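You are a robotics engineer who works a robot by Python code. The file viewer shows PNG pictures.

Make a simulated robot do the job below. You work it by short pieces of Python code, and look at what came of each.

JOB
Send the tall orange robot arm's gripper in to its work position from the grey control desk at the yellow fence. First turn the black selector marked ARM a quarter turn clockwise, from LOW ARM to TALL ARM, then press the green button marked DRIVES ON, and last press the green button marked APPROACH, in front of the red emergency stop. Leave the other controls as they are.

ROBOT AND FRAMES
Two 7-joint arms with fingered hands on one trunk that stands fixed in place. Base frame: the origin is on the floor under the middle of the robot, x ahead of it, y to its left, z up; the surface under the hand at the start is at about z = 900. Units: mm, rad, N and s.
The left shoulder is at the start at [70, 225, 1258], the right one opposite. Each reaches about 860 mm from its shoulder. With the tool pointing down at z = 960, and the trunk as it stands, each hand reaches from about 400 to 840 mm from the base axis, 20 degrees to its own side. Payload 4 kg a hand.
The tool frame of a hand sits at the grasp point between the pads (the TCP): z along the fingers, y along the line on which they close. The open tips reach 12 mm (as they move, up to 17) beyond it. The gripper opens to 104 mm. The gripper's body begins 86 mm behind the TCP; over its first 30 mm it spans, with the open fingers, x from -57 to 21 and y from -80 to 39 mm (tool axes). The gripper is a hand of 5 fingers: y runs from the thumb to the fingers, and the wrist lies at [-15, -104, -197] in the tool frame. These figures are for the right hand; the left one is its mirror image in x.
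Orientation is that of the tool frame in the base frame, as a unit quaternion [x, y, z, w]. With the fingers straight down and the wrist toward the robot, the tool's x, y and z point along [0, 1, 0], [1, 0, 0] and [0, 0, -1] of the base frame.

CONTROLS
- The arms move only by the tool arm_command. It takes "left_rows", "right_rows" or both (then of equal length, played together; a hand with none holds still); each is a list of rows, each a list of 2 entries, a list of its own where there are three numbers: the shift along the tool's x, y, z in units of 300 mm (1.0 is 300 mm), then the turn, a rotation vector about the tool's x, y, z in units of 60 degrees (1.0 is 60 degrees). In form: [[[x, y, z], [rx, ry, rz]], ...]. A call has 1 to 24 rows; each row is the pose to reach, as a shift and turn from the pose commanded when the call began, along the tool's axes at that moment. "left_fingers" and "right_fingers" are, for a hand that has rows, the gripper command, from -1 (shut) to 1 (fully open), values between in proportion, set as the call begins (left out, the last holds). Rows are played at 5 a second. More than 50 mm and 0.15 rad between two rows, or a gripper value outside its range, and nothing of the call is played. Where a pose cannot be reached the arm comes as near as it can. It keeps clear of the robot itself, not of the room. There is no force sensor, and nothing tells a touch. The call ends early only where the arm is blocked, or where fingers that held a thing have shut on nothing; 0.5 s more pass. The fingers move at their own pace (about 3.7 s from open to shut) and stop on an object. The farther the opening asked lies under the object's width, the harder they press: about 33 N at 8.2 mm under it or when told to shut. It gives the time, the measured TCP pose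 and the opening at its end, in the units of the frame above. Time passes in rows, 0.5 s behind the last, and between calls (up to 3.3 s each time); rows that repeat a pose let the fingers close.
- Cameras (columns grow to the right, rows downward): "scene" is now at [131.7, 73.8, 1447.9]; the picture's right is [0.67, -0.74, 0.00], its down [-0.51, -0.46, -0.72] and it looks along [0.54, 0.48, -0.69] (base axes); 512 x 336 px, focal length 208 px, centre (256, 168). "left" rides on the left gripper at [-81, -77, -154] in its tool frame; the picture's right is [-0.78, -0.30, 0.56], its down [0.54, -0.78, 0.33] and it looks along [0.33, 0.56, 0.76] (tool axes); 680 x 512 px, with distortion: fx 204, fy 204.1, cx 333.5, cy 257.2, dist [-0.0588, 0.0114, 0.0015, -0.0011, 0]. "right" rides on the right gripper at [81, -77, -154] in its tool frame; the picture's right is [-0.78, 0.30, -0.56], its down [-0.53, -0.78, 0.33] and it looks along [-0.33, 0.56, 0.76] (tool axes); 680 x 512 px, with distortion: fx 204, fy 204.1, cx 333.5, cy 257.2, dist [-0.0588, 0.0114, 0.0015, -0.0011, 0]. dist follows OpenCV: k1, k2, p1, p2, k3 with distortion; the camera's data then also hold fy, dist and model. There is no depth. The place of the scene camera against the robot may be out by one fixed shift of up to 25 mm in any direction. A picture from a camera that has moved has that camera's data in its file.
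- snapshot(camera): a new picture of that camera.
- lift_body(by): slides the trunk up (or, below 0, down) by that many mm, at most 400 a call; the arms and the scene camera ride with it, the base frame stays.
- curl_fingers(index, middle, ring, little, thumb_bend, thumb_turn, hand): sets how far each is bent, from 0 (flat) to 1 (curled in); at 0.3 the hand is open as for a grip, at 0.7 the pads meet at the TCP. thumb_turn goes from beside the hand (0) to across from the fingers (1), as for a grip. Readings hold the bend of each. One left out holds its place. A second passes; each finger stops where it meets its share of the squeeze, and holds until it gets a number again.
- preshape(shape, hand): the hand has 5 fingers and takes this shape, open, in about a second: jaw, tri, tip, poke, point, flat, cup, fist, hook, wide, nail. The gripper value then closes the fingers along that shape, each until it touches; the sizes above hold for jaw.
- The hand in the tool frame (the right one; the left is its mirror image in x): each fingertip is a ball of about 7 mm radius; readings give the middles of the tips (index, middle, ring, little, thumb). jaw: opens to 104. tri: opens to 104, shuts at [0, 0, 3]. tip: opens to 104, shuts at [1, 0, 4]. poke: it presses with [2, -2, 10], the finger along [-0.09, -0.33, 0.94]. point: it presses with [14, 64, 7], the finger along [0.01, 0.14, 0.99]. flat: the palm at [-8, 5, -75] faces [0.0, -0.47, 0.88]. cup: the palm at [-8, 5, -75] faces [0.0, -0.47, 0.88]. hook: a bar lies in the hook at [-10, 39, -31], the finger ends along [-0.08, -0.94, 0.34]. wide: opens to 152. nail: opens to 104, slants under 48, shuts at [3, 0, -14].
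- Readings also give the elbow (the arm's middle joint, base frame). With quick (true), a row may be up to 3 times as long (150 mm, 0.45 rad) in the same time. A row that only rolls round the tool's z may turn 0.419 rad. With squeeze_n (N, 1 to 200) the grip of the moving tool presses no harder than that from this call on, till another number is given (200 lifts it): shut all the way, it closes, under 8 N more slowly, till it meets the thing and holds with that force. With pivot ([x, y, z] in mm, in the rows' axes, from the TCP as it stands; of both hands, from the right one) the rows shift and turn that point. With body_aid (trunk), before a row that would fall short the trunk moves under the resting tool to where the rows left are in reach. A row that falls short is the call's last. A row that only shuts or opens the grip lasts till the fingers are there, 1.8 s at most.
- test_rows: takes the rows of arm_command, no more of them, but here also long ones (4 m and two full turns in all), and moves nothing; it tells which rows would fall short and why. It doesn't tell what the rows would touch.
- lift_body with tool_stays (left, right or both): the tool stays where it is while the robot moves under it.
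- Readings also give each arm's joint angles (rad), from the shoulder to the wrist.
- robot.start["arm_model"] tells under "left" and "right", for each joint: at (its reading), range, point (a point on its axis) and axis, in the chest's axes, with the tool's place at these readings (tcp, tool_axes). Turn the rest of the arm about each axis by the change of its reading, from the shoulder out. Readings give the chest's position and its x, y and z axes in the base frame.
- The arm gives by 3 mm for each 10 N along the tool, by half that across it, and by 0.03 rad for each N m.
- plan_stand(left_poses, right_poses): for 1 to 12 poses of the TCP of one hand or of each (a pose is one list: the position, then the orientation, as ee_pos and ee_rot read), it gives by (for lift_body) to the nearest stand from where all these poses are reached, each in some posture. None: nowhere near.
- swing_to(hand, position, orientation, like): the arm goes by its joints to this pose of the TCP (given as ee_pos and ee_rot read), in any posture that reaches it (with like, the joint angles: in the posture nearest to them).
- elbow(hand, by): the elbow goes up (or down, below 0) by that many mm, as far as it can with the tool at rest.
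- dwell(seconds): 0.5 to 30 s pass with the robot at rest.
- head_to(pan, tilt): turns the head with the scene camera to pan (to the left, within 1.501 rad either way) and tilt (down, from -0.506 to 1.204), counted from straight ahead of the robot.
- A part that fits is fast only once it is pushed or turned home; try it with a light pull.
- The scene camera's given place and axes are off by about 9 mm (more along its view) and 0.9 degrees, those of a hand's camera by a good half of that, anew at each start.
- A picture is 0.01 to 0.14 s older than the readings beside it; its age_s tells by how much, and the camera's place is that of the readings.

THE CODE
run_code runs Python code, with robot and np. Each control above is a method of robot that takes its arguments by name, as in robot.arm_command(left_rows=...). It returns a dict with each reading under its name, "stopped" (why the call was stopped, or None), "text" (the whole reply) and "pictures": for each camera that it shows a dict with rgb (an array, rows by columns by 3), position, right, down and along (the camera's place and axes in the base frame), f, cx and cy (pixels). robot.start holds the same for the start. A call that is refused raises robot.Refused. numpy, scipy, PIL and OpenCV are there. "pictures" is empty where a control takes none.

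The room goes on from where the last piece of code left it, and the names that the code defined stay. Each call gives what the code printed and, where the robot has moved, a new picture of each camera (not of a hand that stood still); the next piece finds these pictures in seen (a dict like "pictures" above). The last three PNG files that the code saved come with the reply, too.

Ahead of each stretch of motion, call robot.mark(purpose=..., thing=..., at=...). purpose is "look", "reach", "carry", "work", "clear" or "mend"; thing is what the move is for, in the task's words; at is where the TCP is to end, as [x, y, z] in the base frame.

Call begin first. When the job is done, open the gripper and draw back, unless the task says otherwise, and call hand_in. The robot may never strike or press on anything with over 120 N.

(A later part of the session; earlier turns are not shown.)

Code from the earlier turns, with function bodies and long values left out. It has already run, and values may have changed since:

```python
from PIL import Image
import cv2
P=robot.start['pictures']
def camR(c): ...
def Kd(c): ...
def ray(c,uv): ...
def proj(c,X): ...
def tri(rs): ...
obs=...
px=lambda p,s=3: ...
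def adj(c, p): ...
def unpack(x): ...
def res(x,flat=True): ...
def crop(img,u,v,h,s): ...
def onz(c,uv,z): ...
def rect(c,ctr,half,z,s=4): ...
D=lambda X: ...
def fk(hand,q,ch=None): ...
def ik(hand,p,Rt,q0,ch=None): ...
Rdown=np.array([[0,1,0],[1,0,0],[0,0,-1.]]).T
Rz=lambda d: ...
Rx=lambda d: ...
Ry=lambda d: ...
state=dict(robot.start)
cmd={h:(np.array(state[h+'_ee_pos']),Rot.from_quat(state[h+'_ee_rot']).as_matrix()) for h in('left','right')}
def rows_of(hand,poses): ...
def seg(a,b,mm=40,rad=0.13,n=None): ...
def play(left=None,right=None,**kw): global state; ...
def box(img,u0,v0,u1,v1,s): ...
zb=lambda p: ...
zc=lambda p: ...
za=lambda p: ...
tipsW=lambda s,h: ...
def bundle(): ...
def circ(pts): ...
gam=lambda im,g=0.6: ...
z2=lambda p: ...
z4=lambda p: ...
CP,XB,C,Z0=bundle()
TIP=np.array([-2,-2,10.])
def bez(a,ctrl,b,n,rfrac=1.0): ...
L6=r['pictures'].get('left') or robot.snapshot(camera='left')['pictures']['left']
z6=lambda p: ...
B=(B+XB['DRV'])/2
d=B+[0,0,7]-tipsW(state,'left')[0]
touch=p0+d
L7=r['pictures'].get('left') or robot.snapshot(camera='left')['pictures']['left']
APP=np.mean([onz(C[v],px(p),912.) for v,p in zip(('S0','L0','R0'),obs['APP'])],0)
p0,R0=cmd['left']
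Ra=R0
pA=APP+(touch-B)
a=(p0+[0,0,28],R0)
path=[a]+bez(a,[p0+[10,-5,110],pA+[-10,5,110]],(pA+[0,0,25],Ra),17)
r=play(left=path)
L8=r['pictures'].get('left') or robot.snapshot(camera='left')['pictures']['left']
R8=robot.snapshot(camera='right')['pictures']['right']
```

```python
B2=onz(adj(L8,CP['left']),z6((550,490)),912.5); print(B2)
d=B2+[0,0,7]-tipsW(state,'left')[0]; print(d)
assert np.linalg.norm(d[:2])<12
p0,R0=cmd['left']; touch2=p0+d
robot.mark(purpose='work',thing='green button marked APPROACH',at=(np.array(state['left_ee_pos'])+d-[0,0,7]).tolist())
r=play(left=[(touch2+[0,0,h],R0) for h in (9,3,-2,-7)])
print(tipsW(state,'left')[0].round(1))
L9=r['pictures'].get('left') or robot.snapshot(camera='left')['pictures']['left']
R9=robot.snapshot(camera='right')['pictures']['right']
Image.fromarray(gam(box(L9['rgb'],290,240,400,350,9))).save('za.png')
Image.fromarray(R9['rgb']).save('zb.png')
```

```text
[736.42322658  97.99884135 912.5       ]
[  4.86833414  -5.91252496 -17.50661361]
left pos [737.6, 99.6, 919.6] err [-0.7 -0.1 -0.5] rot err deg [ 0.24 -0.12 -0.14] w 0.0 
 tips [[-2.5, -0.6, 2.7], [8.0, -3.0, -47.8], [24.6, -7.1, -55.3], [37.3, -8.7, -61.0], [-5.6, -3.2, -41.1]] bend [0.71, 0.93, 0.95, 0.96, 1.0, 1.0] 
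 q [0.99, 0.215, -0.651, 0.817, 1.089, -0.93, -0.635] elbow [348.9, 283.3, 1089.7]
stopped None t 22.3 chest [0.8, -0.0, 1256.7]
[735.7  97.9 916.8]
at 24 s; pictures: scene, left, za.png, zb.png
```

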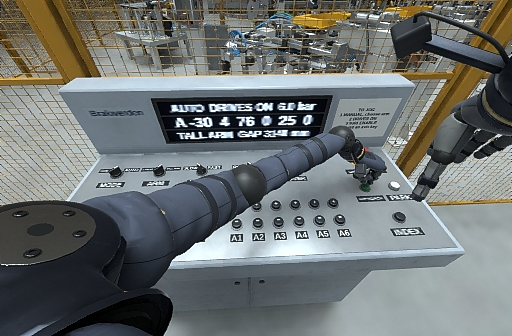

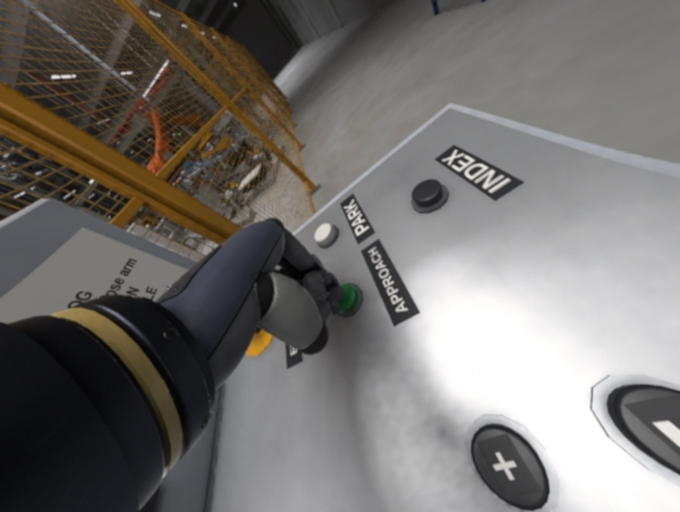

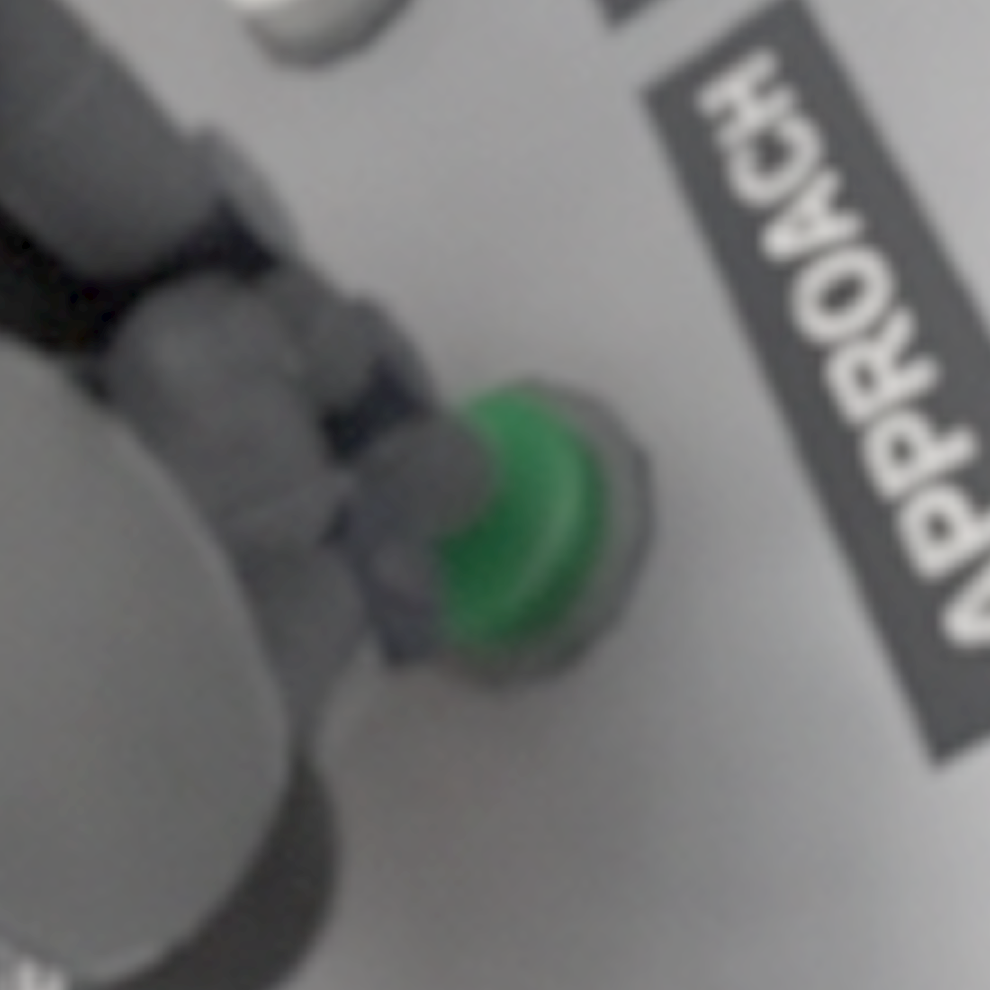

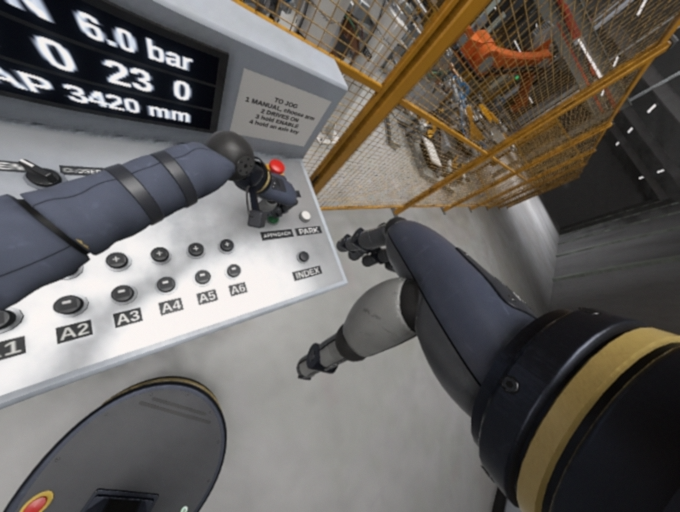

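```python
p0,R0=cmd['left']; a=(p0+[0,0,28],R0); E=np.array([560,230,1070.])
robot.mark(purpose='clear',thing='green button marked APPROACH',at=E.tolist())
r=play(left=[a]+bez(a,[p0+[-15,8,120]],(E,R0),7))
r=robot.preshape(shape='jaw',hand='left'); print(r['left_gripper_width'],r['time_s'])
R10=robot.snapshot(camera='right')['pictures']['right']; Image.fromarray(R10['rgb']).save('zb.png')
```

```text
left pos [559.1, 227.4, 1071.5] err [-0.9 -2.6  1.5] rot err deg [ 0.    0.17 -0.06] w 0.0 
 tips [[-2.1, 0.3, 3.3], [8.0, -3.0, -47.8], [24.6, -7.1, -55.3], [37.3, -8.7, -61.0], [-5.6, -3.2, -41.1]] bend [0.71, 0.93, 0.95, 0.96, 1.0, 1.0] 
 q [0.71, 0.831, -0.4, 1.847, 1.279, -1.304, -0.206] elbow [234.8, 464.9, 1097.9]
stopped None t 27.0 chest [-0.2, 0.9, 1258.6]
91.0 27.9
at 29 s; pictures: scene, left, zb.png
```

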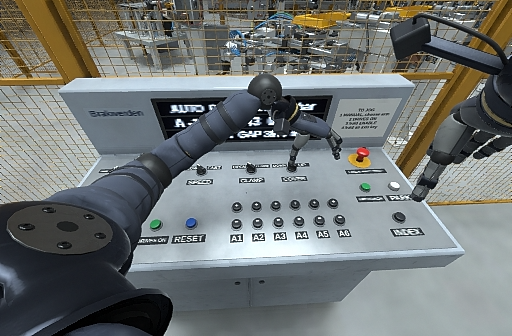

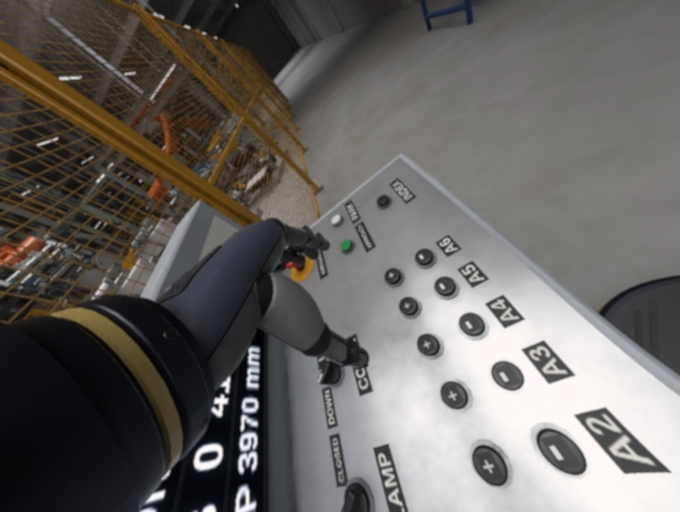

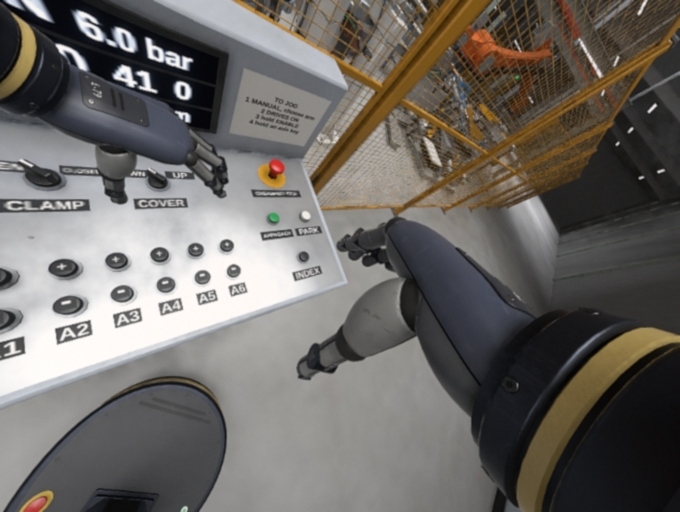

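```python
ims=[]
for k in range(3):
    r=robot.dwell(seconds=2.0)
    l=robot.snapshot(camera='left')['pictures']['left']; s=robot.snapshot(camera='scene')['pictures']['scene']
    print(r['time_s'],r['left_gripper_width'])
    ims.append(np.hstack([np.rot90(box(l['rgb'],110,312,310,512,2.5),-1),box(s['rgb'],100,0,500,160,3.125)]))
Image.fromarray(np.vstack(ims)).save('za.png')
```

```text
32.6 94.0
35.9 94.0
39.2 94.0
at 40 s; pictures: scene, za.png
```

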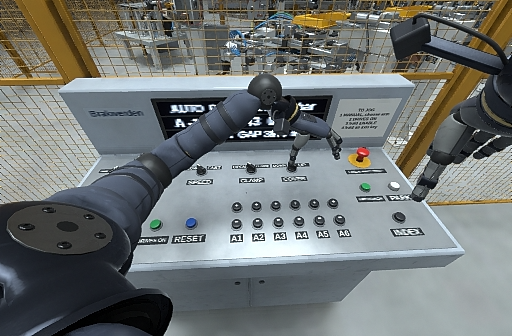

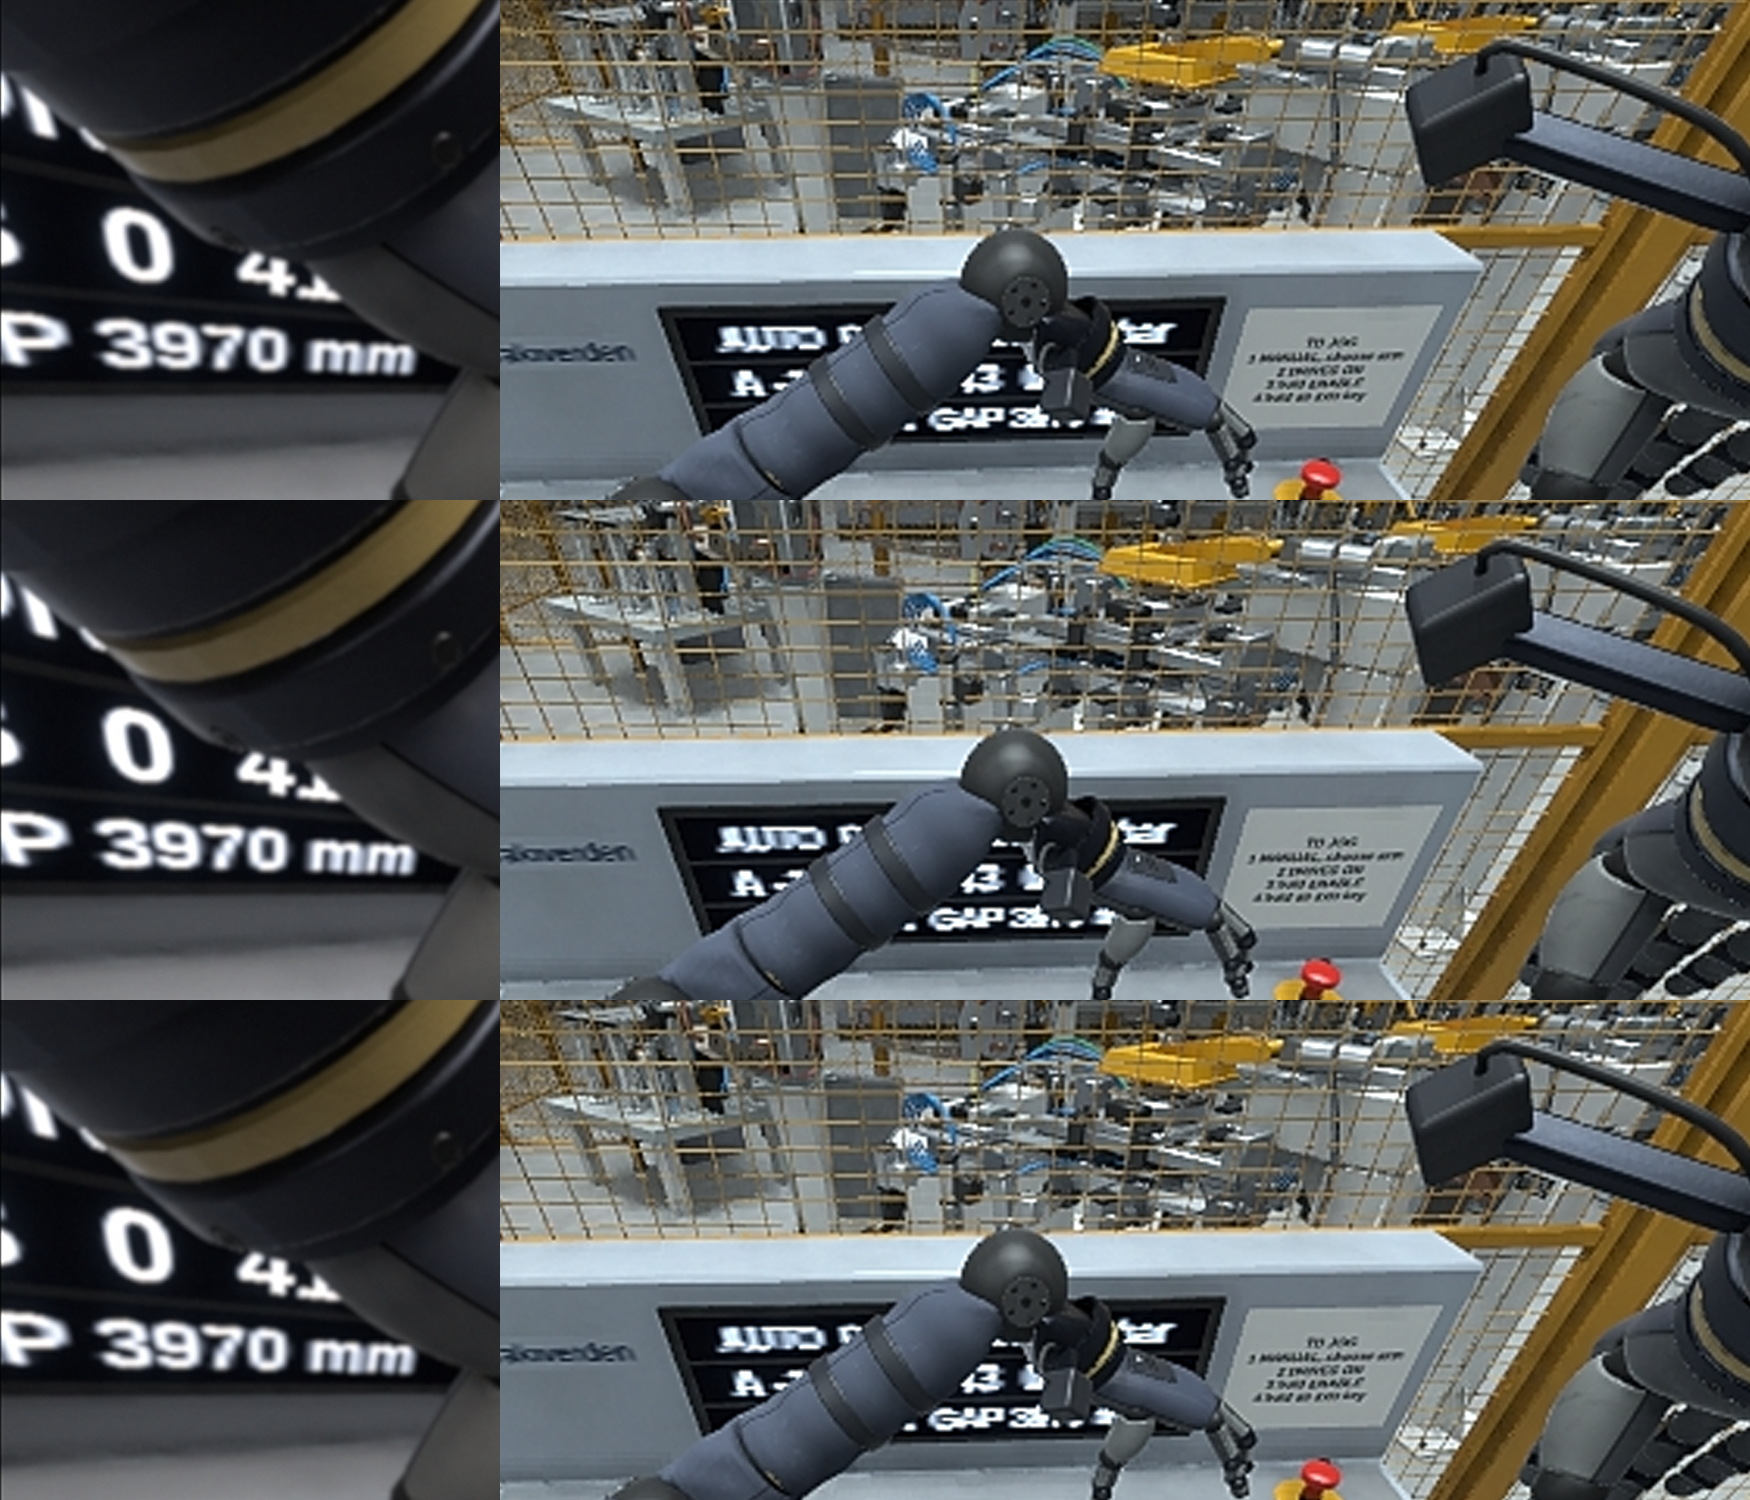

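```python
E=np.array([320,490,1200.]); RE=Rz(-10)@Rdown
path=seg(cmd['left'],(E,RE),mm=42)
print(robot.test_rows(left_rows=rows_of('left',path))['text'])
robot.mark(purpose='clear',thing='grey control desk',at=E.tolist())
r=play(left=path,left_fingers=1)
s=robot.snapshot(camera='scene')['pictures']['scene']; l=robot.snapshot(camera='left')['pictures']['left']
Image.fromarray(box(s['rgb'],0,0,512,336,3)).save('za.png')
def pano(c,yaw,pitch,f=600,w=1400,h=700):
    U,V=np.meshgrid(np.arange(w)-w/2,np.arange(h)-h/2); d=np.stack([np.full_like(U,f),-U,-V],-1).reshape(-1,3)@(Rz(yaw)@Ry(-pitch)).T
    uv=proj(c,c['position']+d).reshape(h,w,2).astype(np.float32); uv[(d@np.array(c['along'])).reshape(h,w)<=50]=-1
    return gam(cv2.remap(c['rgb'],uv[...,0],uv[...,1],cv2.INTER_CUBIC),0.8)
Image.fromarray(np.vstack([pano(P['left'],40,0),pano(l,40,0)])).save('zb.png')
```

```text
every row is in reach
left fingertips at the last pose, as now bent (base frame): [[377.0, 472.0, 1197.0], [380.0, 489.0, 1196.0], [384.0, 505.0, 1200.0], [383.0, 521.0, 1218.0], [262.0, 499.0, 1199.0]]
left pos [319.9, 488.9, 1197.9] err [-0.1 -1.1 -2.1] rot err deg [ 0.    0.   -0.39] w 94.0 
 tips [[-6.0, 57.6, 3.1], [10.5, 58.9, 4.5], [27.7, 60.6, -0.2], [42.3, 56.2, -18.0], [-0.6, -59.7, 0.6]] bend [0.31, 0.3, 0.3, 0.31, 0.36, 0.98] 
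 q [-0.326, 1.14, 1.243, 2.084, 1.58, -1.874, -0.005] elbow [40.4, 532.2, 1143.3]
stopped None t 45.2 chest [0.1, 1.0, 1259.0]
at 46 s; pictures: scene, left, za.png, zb.png
```

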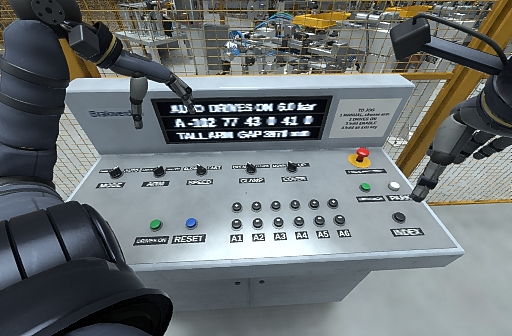

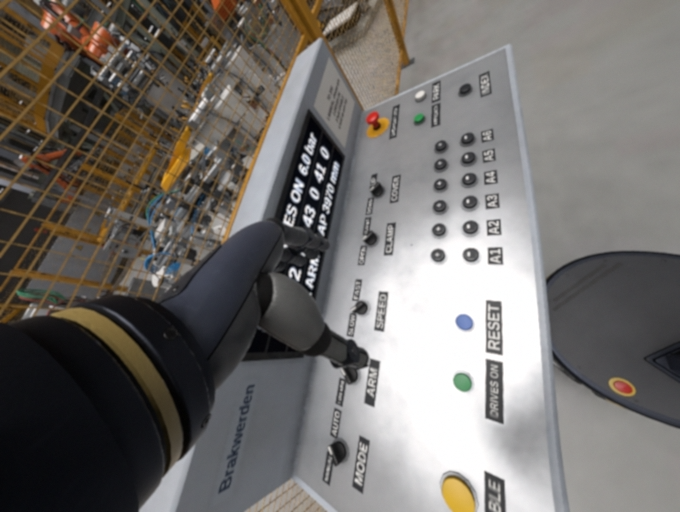

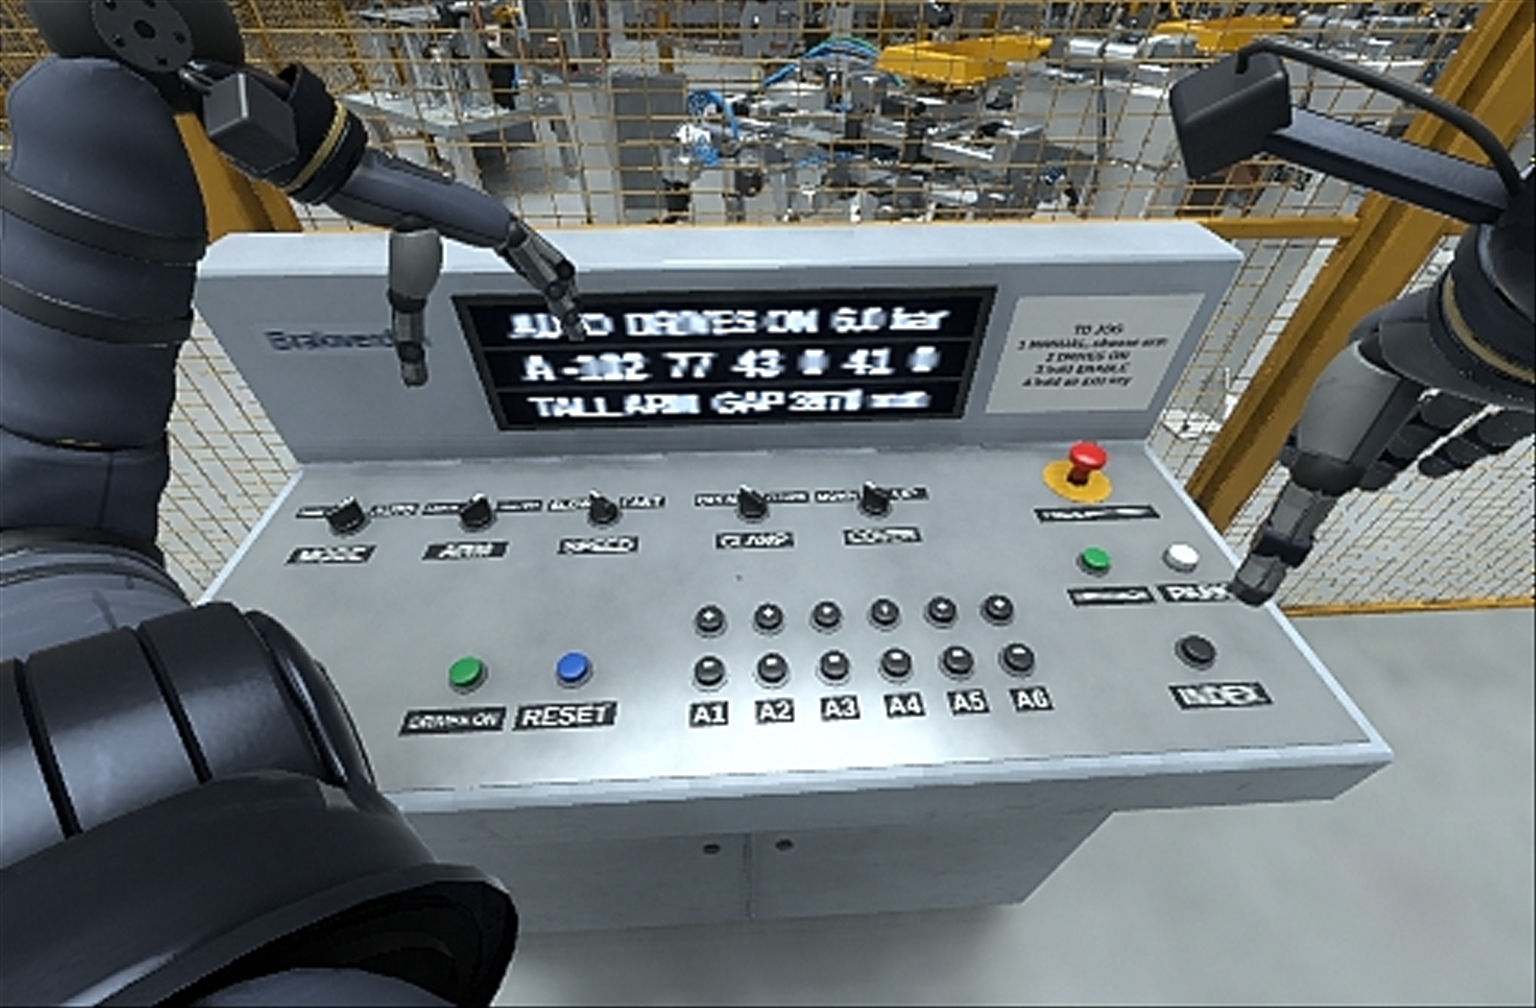

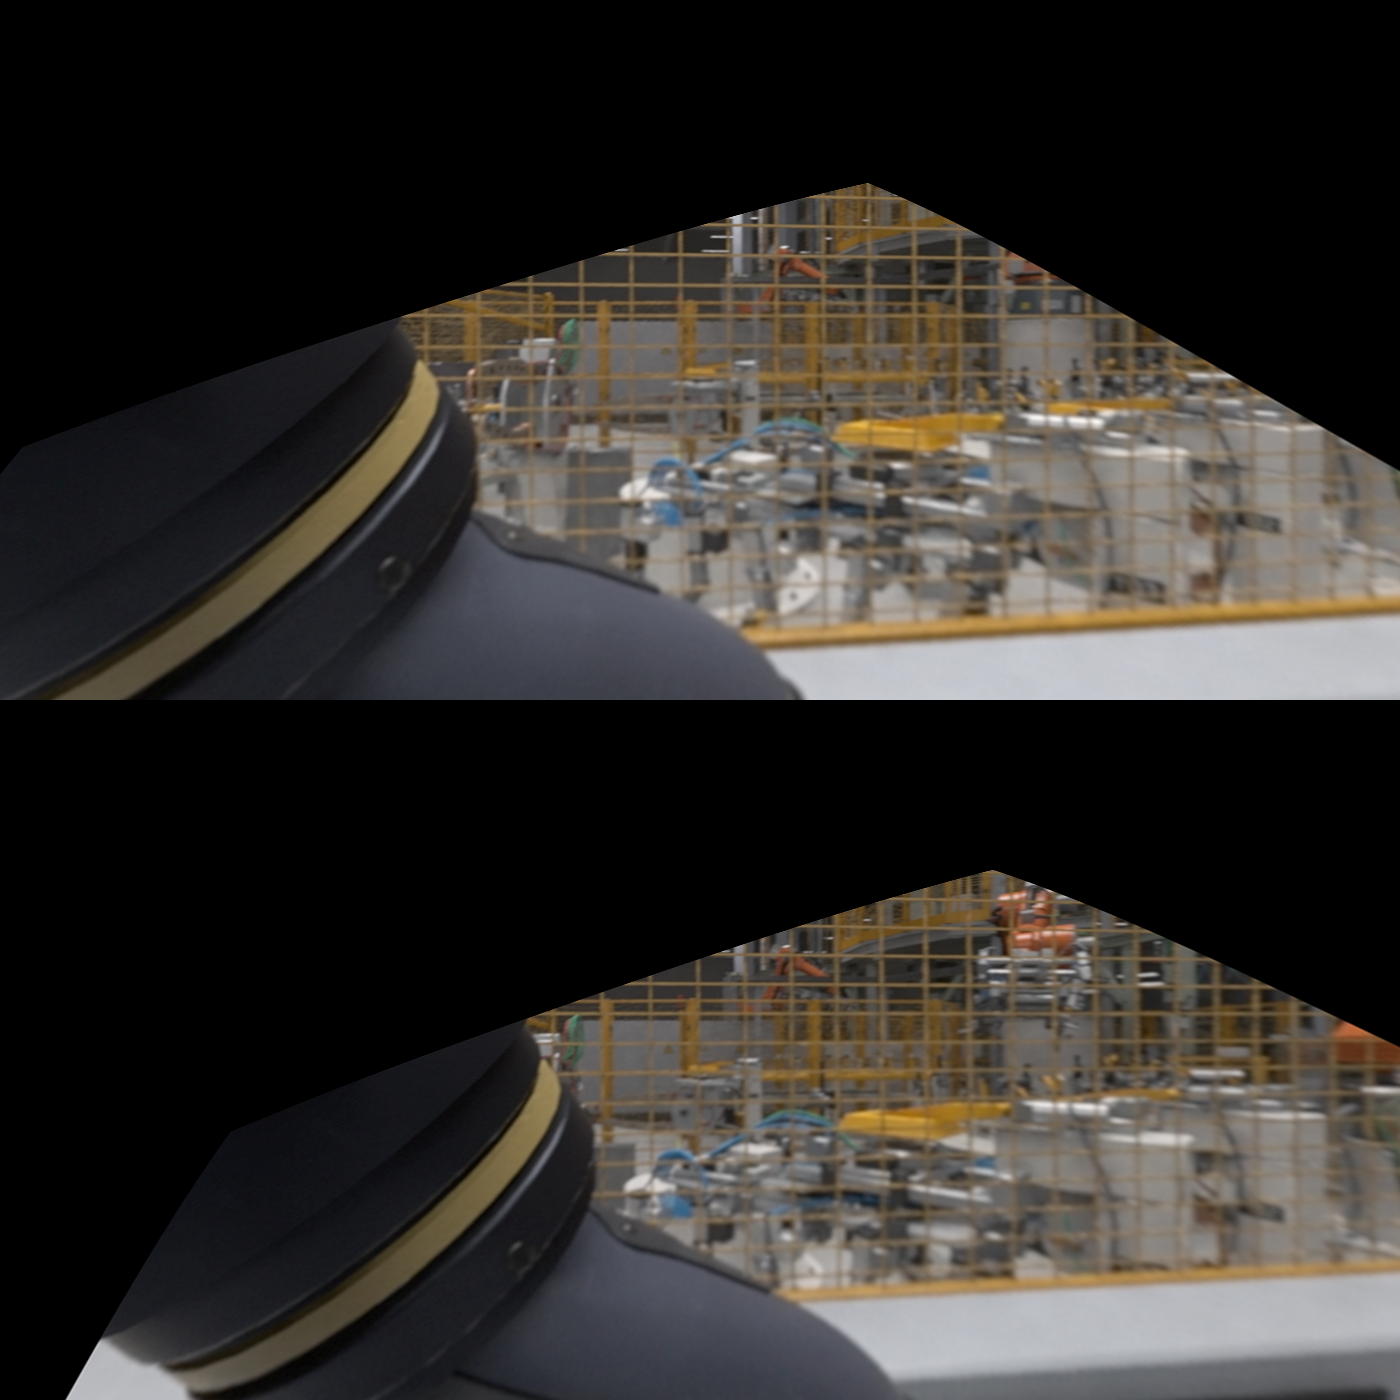

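Request:
hand_in()

```text
Handed in.
```

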